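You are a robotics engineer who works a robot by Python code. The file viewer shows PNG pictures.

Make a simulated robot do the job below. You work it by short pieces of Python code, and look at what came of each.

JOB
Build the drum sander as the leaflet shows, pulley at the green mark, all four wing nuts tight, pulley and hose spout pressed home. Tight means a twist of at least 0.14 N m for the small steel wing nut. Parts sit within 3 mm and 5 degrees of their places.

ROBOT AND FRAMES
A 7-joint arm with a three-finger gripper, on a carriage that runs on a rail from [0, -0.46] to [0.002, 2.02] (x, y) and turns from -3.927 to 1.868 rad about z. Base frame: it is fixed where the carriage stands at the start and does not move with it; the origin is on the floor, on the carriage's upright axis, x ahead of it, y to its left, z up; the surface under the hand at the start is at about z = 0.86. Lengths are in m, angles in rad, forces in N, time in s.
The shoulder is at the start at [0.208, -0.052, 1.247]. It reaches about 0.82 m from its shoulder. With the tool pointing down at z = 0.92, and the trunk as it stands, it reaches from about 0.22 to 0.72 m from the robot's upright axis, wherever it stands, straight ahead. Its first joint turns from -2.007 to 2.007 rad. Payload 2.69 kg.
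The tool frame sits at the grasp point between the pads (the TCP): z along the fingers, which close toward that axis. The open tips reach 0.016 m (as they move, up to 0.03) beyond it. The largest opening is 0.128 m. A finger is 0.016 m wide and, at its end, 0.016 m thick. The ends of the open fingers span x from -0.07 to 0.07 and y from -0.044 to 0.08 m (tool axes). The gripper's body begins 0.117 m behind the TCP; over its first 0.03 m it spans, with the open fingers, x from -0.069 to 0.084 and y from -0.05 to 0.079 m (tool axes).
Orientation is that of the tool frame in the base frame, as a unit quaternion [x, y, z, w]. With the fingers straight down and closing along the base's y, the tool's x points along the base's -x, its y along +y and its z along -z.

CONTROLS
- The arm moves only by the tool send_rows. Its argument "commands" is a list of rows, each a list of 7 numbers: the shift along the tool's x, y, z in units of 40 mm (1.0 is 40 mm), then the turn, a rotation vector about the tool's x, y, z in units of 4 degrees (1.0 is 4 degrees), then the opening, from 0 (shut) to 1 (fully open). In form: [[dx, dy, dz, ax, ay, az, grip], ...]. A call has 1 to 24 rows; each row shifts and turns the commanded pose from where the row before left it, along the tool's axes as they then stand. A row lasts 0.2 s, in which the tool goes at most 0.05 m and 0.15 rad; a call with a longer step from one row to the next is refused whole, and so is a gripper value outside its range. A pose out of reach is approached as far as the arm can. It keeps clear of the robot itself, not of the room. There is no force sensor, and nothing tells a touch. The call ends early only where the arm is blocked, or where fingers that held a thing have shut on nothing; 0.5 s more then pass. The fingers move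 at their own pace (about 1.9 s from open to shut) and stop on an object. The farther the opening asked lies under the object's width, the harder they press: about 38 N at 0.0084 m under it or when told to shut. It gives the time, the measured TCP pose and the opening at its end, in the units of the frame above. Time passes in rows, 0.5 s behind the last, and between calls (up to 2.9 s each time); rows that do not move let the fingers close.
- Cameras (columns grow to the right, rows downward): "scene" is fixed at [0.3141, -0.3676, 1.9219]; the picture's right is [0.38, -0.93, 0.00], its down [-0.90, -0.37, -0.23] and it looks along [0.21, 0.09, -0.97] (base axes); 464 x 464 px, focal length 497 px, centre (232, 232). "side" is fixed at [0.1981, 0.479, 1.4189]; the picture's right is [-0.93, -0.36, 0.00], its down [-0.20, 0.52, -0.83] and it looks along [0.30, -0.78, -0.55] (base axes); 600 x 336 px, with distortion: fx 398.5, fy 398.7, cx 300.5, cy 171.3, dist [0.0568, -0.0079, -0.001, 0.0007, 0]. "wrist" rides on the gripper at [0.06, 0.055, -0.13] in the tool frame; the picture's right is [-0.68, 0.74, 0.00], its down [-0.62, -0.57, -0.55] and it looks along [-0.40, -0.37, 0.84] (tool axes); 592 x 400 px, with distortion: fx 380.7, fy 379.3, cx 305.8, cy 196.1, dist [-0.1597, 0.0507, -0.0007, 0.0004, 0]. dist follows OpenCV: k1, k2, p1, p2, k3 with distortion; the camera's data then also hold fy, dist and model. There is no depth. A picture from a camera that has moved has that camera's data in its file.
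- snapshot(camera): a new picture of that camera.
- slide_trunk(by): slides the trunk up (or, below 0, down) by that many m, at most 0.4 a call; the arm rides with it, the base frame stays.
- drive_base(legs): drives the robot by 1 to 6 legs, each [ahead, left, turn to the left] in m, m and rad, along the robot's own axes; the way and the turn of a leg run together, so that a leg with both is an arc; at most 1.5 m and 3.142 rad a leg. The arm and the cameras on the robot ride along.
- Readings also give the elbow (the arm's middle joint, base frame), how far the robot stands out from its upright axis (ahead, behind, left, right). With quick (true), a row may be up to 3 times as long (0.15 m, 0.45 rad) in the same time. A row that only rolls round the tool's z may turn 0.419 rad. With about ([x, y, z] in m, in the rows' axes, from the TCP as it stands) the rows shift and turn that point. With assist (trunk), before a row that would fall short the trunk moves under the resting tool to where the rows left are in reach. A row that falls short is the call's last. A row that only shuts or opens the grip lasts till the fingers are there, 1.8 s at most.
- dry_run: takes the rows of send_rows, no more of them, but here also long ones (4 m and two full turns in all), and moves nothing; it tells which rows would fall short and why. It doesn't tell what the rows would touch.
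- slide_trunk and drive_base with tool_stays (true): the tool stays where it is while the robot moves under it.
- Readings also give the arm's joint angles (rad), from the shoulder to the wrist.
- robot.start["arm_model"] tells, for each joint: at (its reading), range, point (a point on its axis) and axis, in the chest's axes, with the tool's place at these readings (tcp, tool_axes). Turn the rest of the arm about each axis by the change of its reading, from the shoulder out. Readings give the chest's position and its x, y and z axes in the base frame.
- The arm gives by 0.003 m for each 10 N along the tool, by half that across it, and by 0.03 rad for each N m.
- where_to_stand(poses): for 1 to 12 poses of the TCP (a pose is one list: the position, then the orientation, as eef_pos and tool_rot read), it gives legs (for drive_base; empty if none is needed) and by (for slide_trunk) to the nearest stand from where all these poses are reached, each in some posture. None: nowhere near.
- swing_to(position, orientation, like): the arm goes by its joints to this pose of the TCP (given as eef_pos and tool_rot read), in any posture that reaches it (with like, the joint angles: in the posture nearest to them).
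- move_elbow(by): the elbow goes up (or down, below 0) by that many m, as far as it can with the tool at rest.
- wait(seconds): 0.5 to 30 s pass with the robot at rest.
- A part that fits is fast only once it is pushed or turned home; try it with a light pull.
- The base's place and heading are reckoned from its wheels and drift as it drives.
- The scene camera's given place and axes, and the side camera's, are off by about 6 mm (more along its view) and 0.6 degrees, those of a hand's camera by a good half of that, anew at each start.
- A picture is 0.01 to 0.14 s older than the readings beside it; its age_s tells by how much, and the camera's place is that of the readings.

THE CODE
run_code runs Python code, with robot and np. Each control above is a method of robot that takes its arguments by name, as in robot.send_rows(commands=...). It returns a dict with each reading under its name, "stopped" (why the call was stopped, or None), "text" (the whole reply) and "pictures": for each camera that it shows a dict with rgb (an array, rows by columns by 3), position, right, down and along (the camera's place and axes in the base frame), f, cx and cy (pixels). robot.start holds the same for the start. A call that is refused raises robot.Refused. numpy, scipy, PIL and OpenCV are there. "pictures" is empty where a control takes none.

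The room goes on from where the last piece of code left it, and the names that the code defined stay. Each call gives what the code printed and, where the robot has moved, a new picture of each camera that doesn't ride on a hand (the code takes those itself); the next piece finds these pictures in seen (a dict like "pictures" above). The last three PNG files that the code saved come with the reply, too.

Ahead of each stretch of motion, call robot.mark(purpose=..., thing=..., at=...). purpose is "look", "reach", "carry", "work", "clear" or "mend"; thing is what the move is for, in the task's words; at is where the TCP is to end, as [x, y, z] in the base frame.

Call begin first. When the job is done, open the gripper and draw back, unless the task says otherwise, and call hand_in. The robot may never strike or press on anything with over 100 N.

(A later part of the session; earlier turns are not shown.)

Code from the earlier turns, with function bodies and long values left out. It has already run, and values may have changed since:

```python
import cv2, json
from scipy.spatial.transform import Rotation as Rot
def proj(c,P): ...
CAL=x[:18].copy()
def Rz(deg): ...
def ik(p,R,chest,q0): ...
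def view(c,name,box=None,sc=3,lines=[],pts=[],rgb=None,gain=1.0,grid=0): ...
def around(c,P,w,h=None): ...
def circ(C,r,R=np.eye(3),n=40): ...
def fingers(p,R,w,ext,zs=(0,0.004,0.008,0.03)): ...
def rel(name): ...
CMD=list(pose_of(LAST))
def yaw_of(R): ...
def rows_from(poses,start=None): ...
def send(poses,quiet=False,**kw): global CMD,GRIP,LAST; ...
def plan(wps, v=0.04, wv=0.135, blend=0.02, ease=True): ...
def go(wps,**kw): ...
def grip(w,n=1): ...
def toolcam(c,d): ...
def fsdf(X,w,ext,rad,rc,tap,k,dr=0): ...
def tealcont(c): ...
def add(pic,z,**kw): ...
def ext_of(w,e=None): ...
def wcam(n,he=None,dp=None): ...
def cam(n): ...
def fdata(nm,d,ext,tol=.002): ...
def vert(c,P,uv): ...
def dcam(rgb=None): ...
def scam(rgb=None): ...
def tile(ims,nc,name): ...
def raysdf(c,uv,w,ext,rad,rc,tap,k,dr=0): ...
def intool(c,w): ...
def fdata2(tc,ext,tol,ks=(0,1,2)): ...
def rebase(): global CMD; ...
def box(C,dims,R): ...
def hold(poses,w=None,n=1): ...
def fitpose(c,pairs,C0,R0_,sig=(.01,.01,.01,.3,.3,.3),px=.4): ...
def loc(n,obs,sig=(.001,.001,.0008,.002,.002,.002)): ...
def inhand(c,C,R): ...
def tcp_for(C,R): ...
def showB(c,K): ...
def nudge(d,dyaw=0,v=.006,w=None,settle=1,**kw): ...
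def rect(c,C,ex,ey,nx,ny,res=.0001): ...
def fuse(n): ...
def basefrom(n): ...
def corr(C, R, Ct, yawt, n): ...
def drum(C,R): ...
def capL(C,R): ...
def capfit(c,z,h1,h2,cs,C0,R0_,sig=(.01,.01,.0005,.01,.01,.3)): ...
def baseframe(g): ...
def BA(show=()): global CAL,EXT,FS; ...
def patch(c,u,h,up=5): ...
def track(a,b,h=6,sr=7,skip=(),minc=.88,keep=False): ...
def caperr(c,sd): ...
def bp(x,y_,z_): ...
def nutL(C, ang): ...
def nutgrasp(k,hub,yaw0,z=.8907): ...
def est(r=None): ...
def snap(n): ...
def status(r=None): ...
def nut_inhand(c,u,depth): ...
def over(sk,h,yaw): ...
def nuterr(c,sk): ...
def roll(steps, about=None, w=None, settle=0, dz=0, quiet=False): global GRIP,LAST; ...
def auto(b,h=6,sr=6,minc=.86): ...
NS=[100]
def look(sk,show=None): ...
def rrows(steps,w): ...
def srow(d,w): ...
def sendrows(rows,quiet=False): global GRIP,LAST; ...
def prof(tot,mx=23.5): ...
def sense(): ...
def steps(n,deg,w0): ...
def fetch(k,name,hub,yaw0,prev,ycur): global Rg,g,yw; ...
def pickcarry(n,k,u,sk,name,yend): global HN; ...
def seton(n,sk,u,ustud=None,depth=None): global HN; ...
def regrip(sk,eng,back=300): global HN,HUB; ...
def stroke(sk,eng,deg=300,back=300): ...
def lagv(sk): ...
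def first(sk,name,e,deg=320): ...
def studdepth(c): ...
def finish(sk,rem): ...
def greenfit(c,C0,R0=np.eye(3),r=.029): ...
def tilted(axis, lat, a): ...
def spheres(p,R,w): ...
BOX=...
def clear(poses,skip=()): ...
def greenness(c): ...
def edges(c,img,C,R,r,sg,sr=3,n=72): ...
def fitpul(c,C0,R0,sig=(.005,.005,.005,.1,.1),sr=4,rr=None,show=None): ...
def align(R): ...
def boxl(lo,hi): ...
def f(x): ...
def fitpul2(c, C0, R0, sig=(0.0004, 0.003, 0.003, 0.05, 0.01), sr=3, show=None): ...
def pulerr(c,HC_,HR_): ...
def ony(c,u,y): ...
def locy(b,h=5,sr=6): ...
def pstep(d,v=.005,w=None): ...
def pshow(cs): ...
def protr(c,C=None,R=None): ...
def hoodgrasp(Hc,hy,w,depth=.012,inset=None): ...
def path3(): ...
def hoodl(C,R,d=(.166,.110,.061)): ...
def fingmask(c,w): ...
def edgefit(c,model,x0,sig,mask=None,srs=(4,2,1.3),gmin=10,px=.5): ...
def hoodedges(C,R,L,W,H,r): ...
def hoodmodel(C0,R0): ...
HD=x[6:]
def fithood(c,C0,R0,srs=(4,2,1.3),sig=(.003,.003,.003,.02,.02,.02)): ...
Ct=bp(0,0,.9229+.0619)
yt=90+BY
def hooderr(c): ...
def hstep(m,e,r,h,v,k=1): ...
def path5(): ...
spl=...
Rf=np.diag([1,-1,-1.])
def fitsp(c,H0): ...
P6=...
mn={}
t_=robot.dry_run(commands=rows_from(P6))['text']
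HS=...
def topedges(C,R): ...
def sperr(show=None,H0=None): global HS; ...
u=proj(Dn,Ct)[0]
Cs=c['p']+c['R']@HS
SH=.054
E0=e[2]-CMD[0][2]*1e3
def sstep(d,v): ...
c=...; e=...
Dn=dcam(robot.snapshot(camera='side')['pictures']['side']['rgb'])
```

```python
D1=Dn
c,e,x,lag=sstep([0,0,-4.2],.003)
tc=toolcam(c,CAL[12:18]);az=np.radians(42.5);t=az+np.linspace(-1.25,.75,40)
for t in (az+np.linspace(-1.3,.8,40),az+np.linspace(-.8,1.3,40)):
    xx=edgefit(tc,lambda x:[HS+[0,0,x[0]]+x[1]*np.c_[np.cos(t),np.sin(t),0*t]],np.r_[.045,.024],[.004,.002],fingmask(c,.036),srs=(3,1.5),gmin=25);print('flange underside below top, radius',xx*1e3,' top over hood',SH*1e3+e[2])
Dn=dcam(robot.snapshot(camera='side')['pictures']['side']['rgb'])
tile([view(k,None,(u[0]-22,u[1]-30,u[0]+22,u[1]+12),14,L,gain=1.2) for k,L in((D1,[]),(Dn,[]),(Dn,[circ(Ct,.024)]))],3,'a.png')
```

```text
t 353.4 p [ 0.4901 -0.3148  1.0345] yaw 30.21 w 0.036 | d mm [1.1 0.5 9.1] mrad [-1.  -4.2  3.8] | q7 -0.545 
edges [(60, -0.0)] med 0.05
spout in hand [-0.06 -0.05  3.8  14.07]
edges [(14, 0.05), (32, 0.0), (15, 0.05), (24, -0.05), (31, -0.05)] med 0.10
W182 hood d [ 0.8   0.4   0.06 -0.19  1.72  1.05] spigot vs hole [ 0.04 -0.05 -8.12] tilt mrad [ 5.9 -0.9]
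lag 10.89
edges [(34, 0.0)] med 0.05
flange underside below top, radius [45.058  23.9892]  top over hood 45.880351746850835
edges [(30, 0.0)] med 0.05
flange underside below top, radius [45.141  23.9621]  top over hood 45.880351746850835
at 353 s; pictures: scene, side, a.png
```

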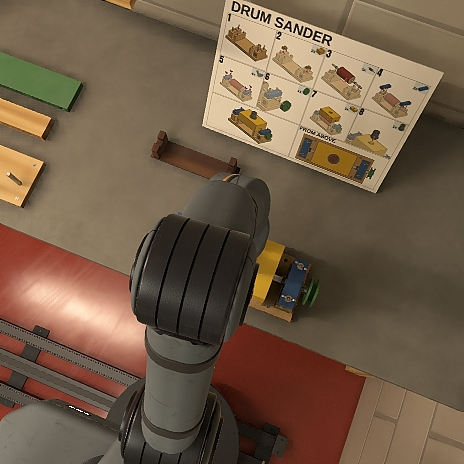

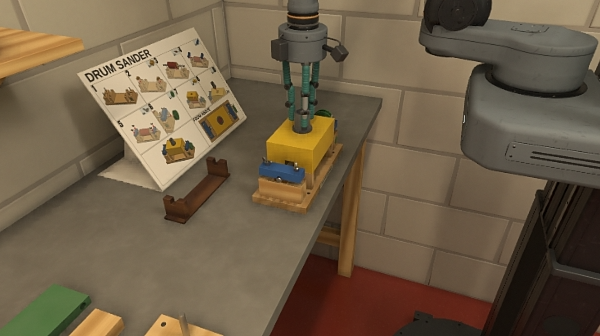

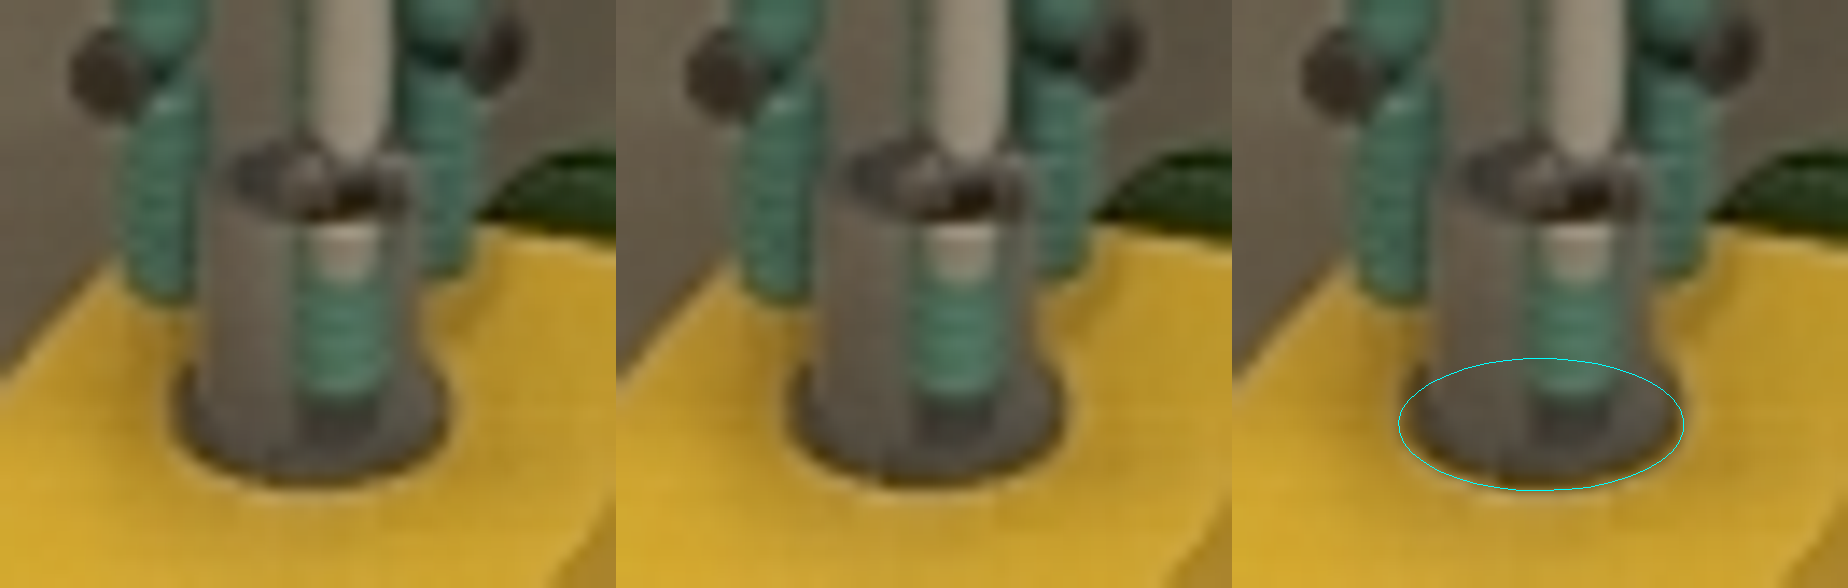

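```python
robot.mark(purpose='work',thing='hose spout',at=list(CMD[0]+[0,0,.0135]))
cA,eA,xA,lagA=sstep([0,0,13.5],.005)
D2=dcam(robot.snapshot(camera='side')['pictures']['side']['rgb'])
tile([view(k,None,(u[0]-45,u[1]-30,u[0]+45,u[1]+55),9,gain=1.2) for k in(Dn,D2)],2,'a.png')
```

```text
t 354.7 p [ 0.4889 -0.3148  1.0372] yaw 30.15 w 0.036 | d mm [-0.1  0.5 -1.7] mrad [-0.6 -2.   2.6] | q7 -0.552 
edges [(60, -0.0)] med 0.05
spout in hand [-0.07 -0.06  3.83 14.07]
edges [(12, 0.05), (32, 0.0), (15, 0.0), (24, -0.05), (31, -0.05)] med 0.05
W183 hood d [-0.5   0.49  2.74 -0.04  2.96 -0.49] spigot vs hole [ 0.04 -0.07 -8.12] tilt mrad [ 4.9 -0.6]
lag -2.61
at 355 s; pictures: scene, side, a.png
```

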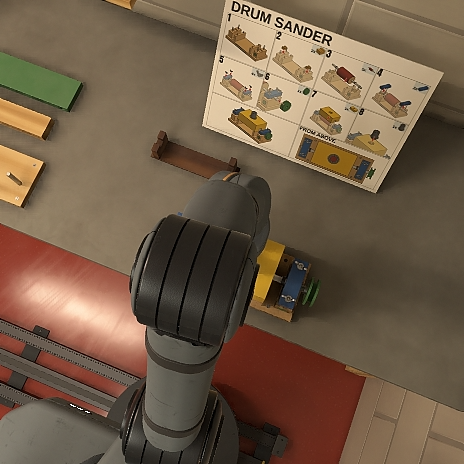

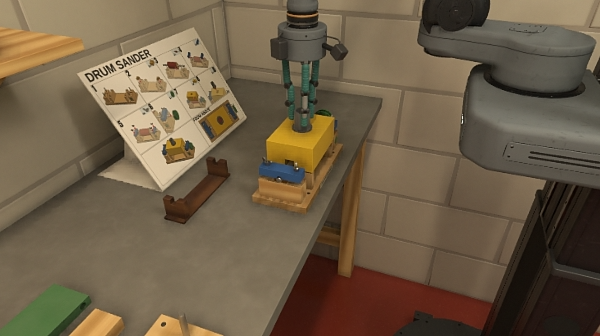

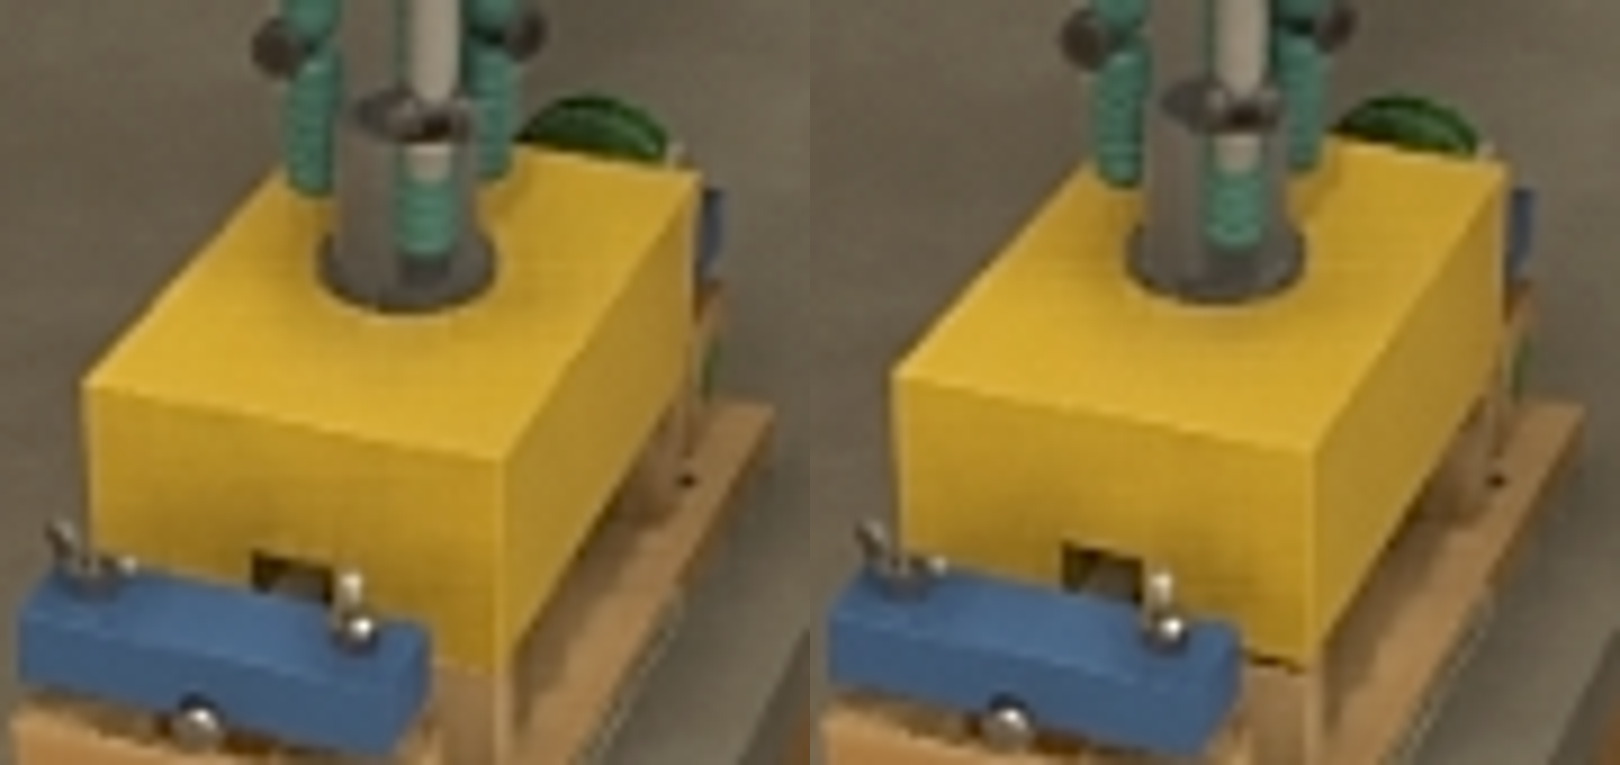

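```python
robot.mark(purpose='work',thing='hose spout',at=list(CMD[0]-[0,0,.004]))
cB,eB,xB,lagB=sstep([0,0,-5.5],.003)
end=np.array([.45,-.42,1.16])
robot.mark(purpose='clear',thing='hose spout',at=list(end))
send([(CMD[0],CMD[1],.056/.128)])
P7=plan([(CMD[0]+[0,0,.06],None,.075),(end,None,.10)],v=.03,blend=.02)
t_=robot.dry_run(commands=rows_from(P7))['text'];print(t_)
if not t_.startswith('every'): P7=plan([(CMD[0]+[0,0,.11],None,.10)],v=.03)
send(hold(P7))
c=snap('WF');Sn=scam(robot.snapshot(camera='scene')['pictures']['scene']['rgb']);Dn=dcam(robot.snapshot(camera='side')['pictures']['side']['rgb'])
view(c,'a.png',None,3,gain=1.2)
tile([view(cam('S'),None,None,2),view(Sn,None,None,2)],2,'b.png')
tile([view(cam('D'),None,(0,20,420,336),2.3),view(Dn,None,(0,20,420,336),2.3),view(Dn,None,(u[0]-60,u[1]-30,u[0]+60,u[1]+90),6,gain=1.2)],2,'c.png')
```

```text
t 355.8 p [ 0.4887 -0.3144  1.0338] yaw 30.18 w 0.036 | d mm [-0.2  0.9  0.4] mrad [-2.2 -3.   3.2] | q7 -0.543 
edges [(60, 0.0)] med 0.05
spout in hand [-0.07 -0.07  3.86 14.08]
edges [(12, 0.09), (32, -0.0), (15, 0.05), (24, -0.03), (31, -0.01)] med 0.07
W184 hood d [-0.63  0.77 -0.62 -0.9   1.29  0.53] spigot vs hole [ 0.04 -0.04 -8.19] tilt mrad [ 4.3 -1.3]
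lag 2.82
t 356.6 p [ 0.4887 -0.3147  1.0322] yaw 30.07 w 0.0556 | d mm [-0.3  0.7 -1.3] mrad [-5.2  6.4  1.2] | q7 -0.538 
every row is in reach
t 358.9 p [ 0.4511 -0.4189  1.1584] yaw 30.04 w 0.0989 | d mm [ 1.1  1.1 -1.6] mrad [1.3 0.7 0.7] | q7 -0.962 
a.png Z(0,0,3)
at 359 s; pictures: scene, side, a.png, b.png, c.png
```

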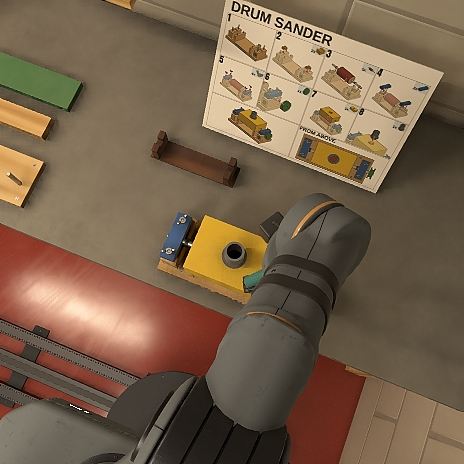

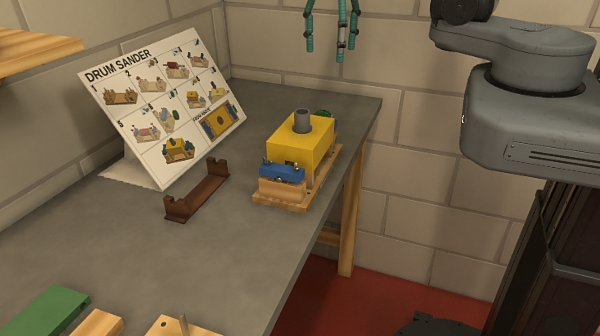

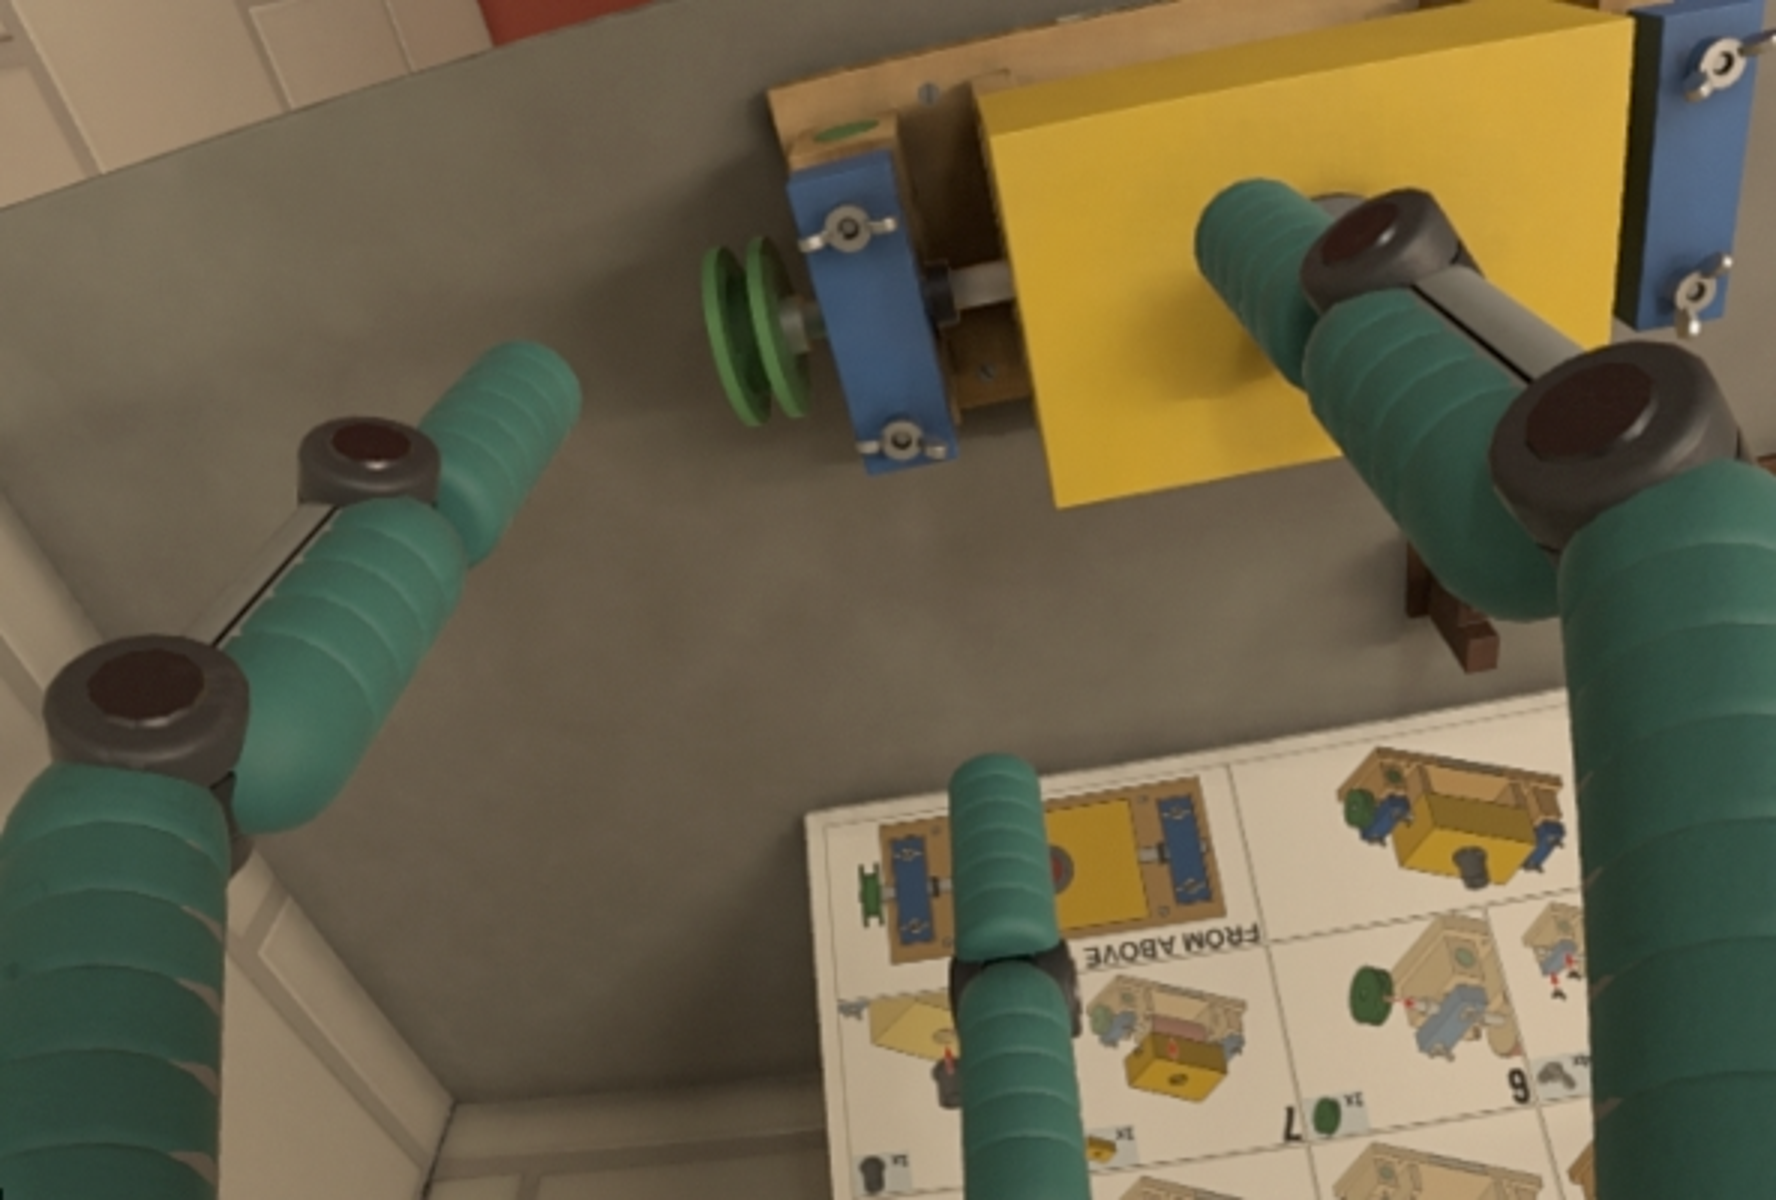

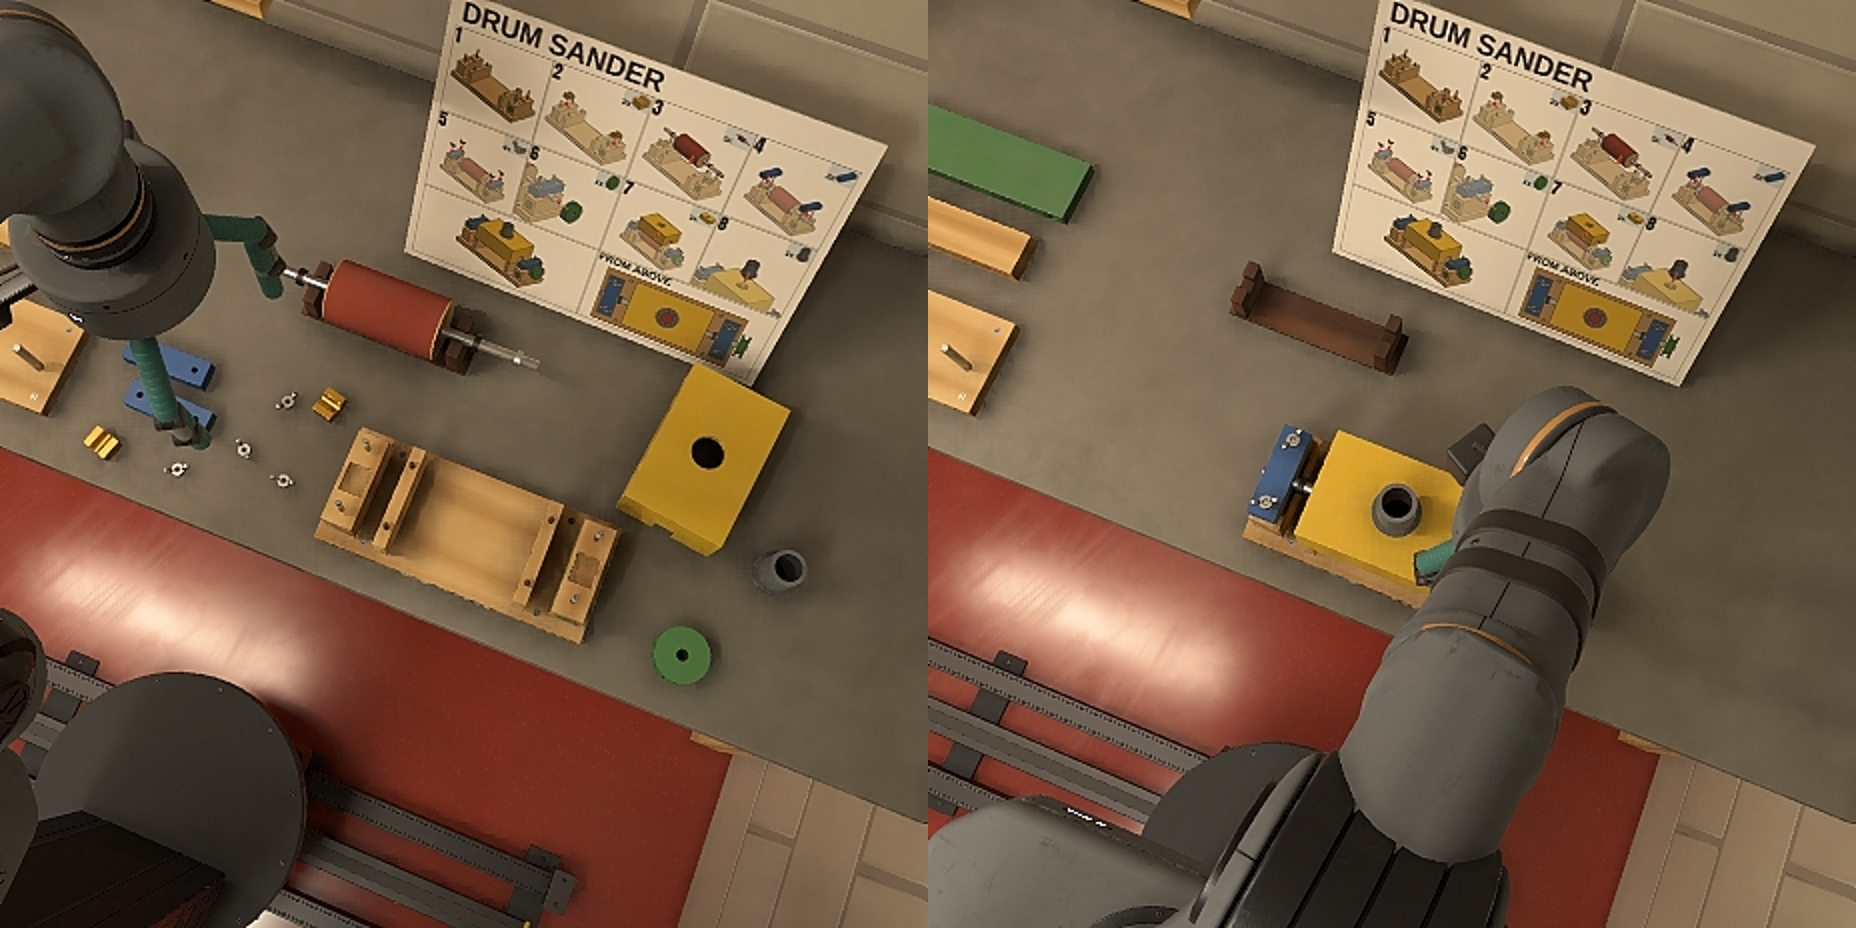

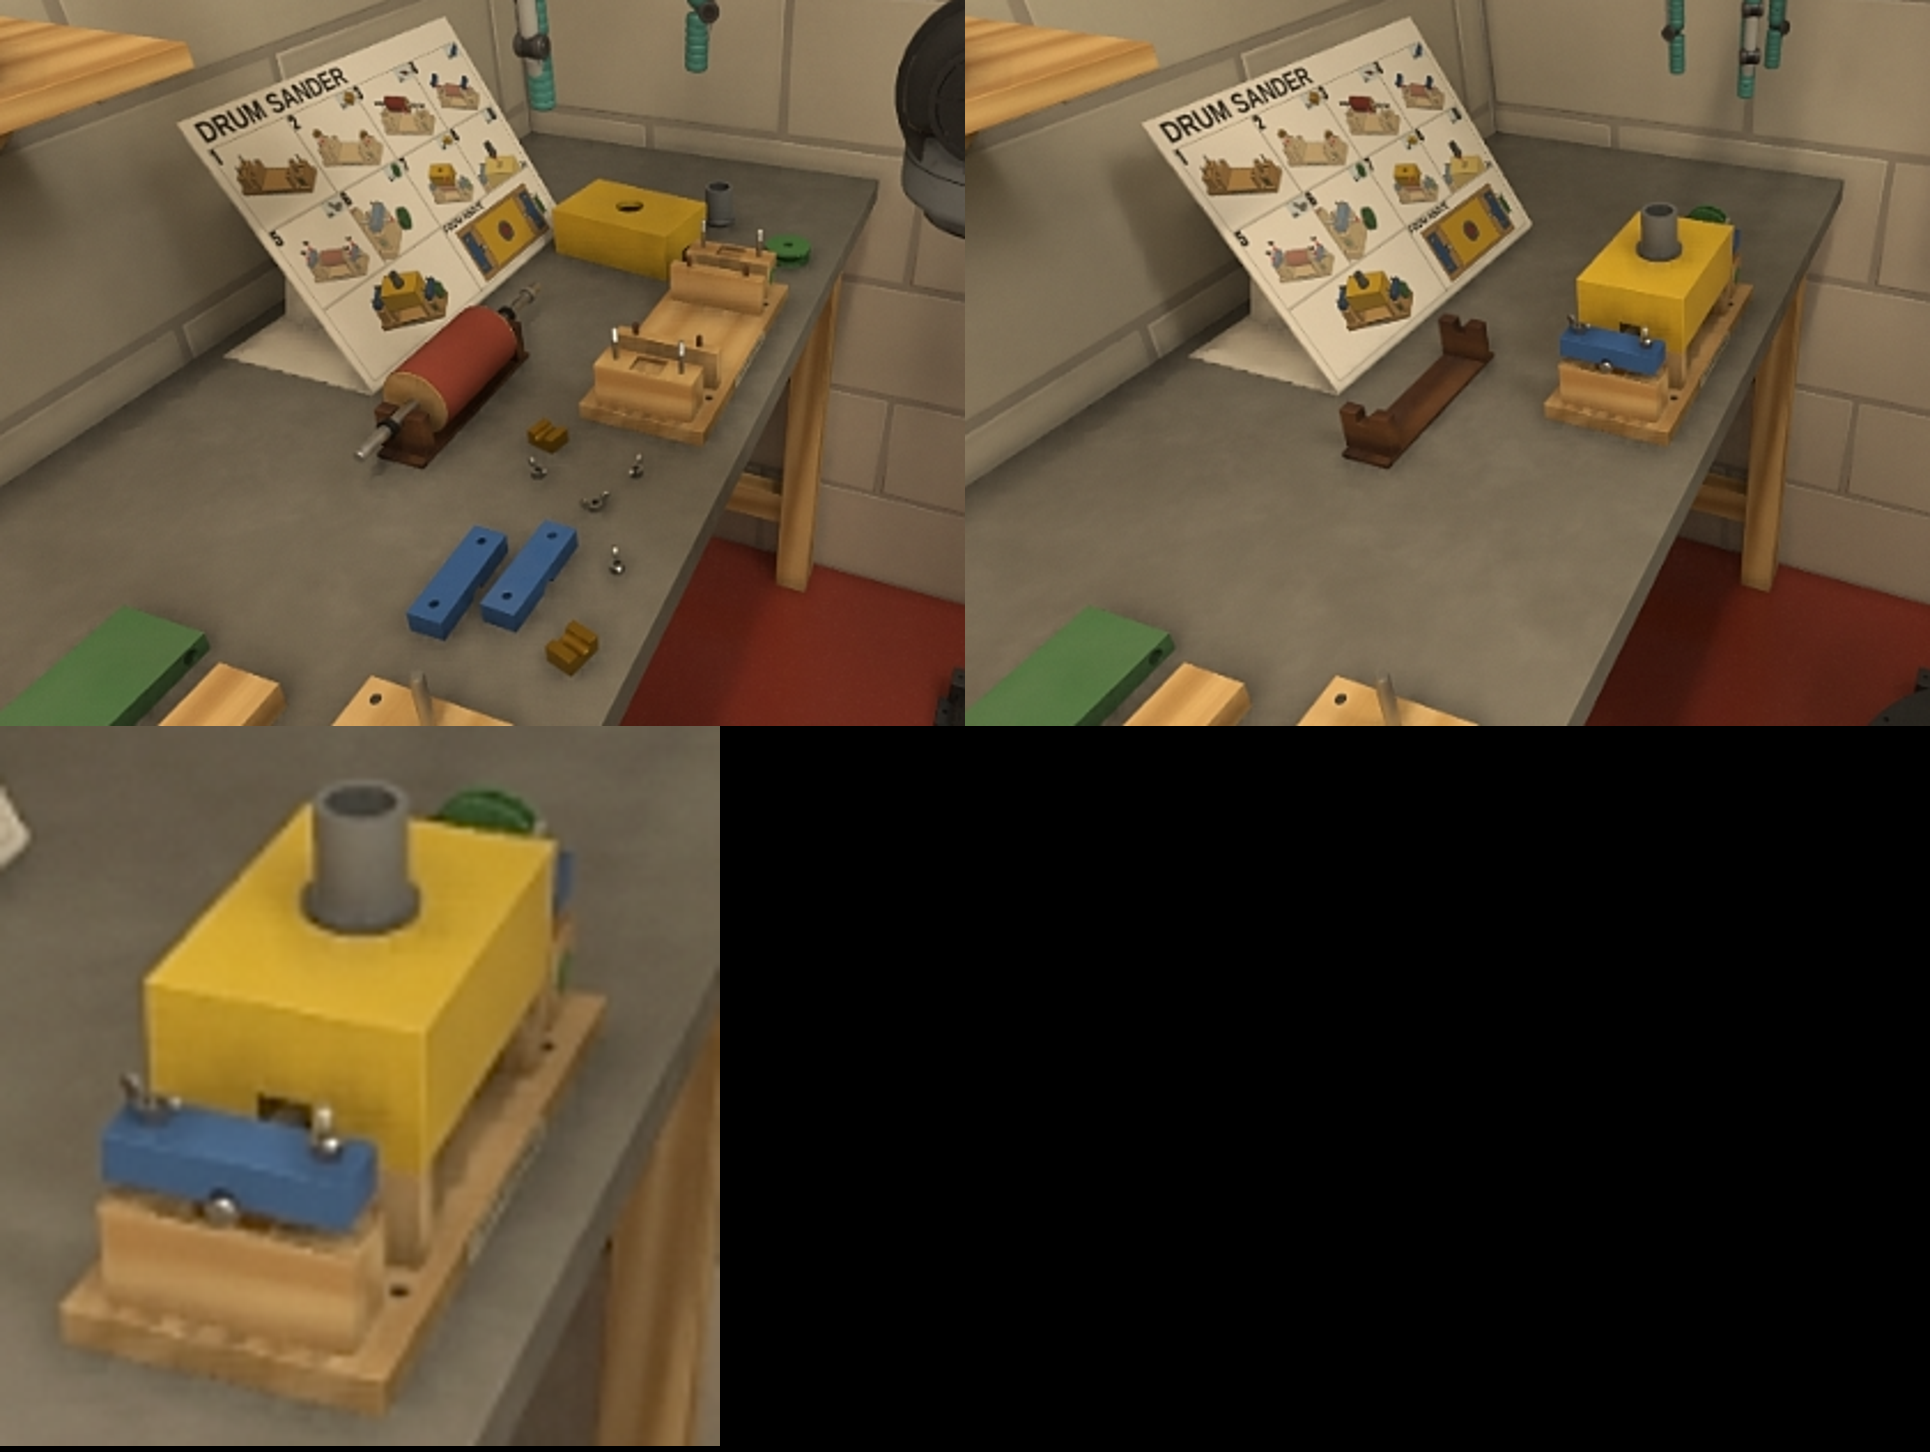

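Request:
hand_in()

```text
Handed in.
```

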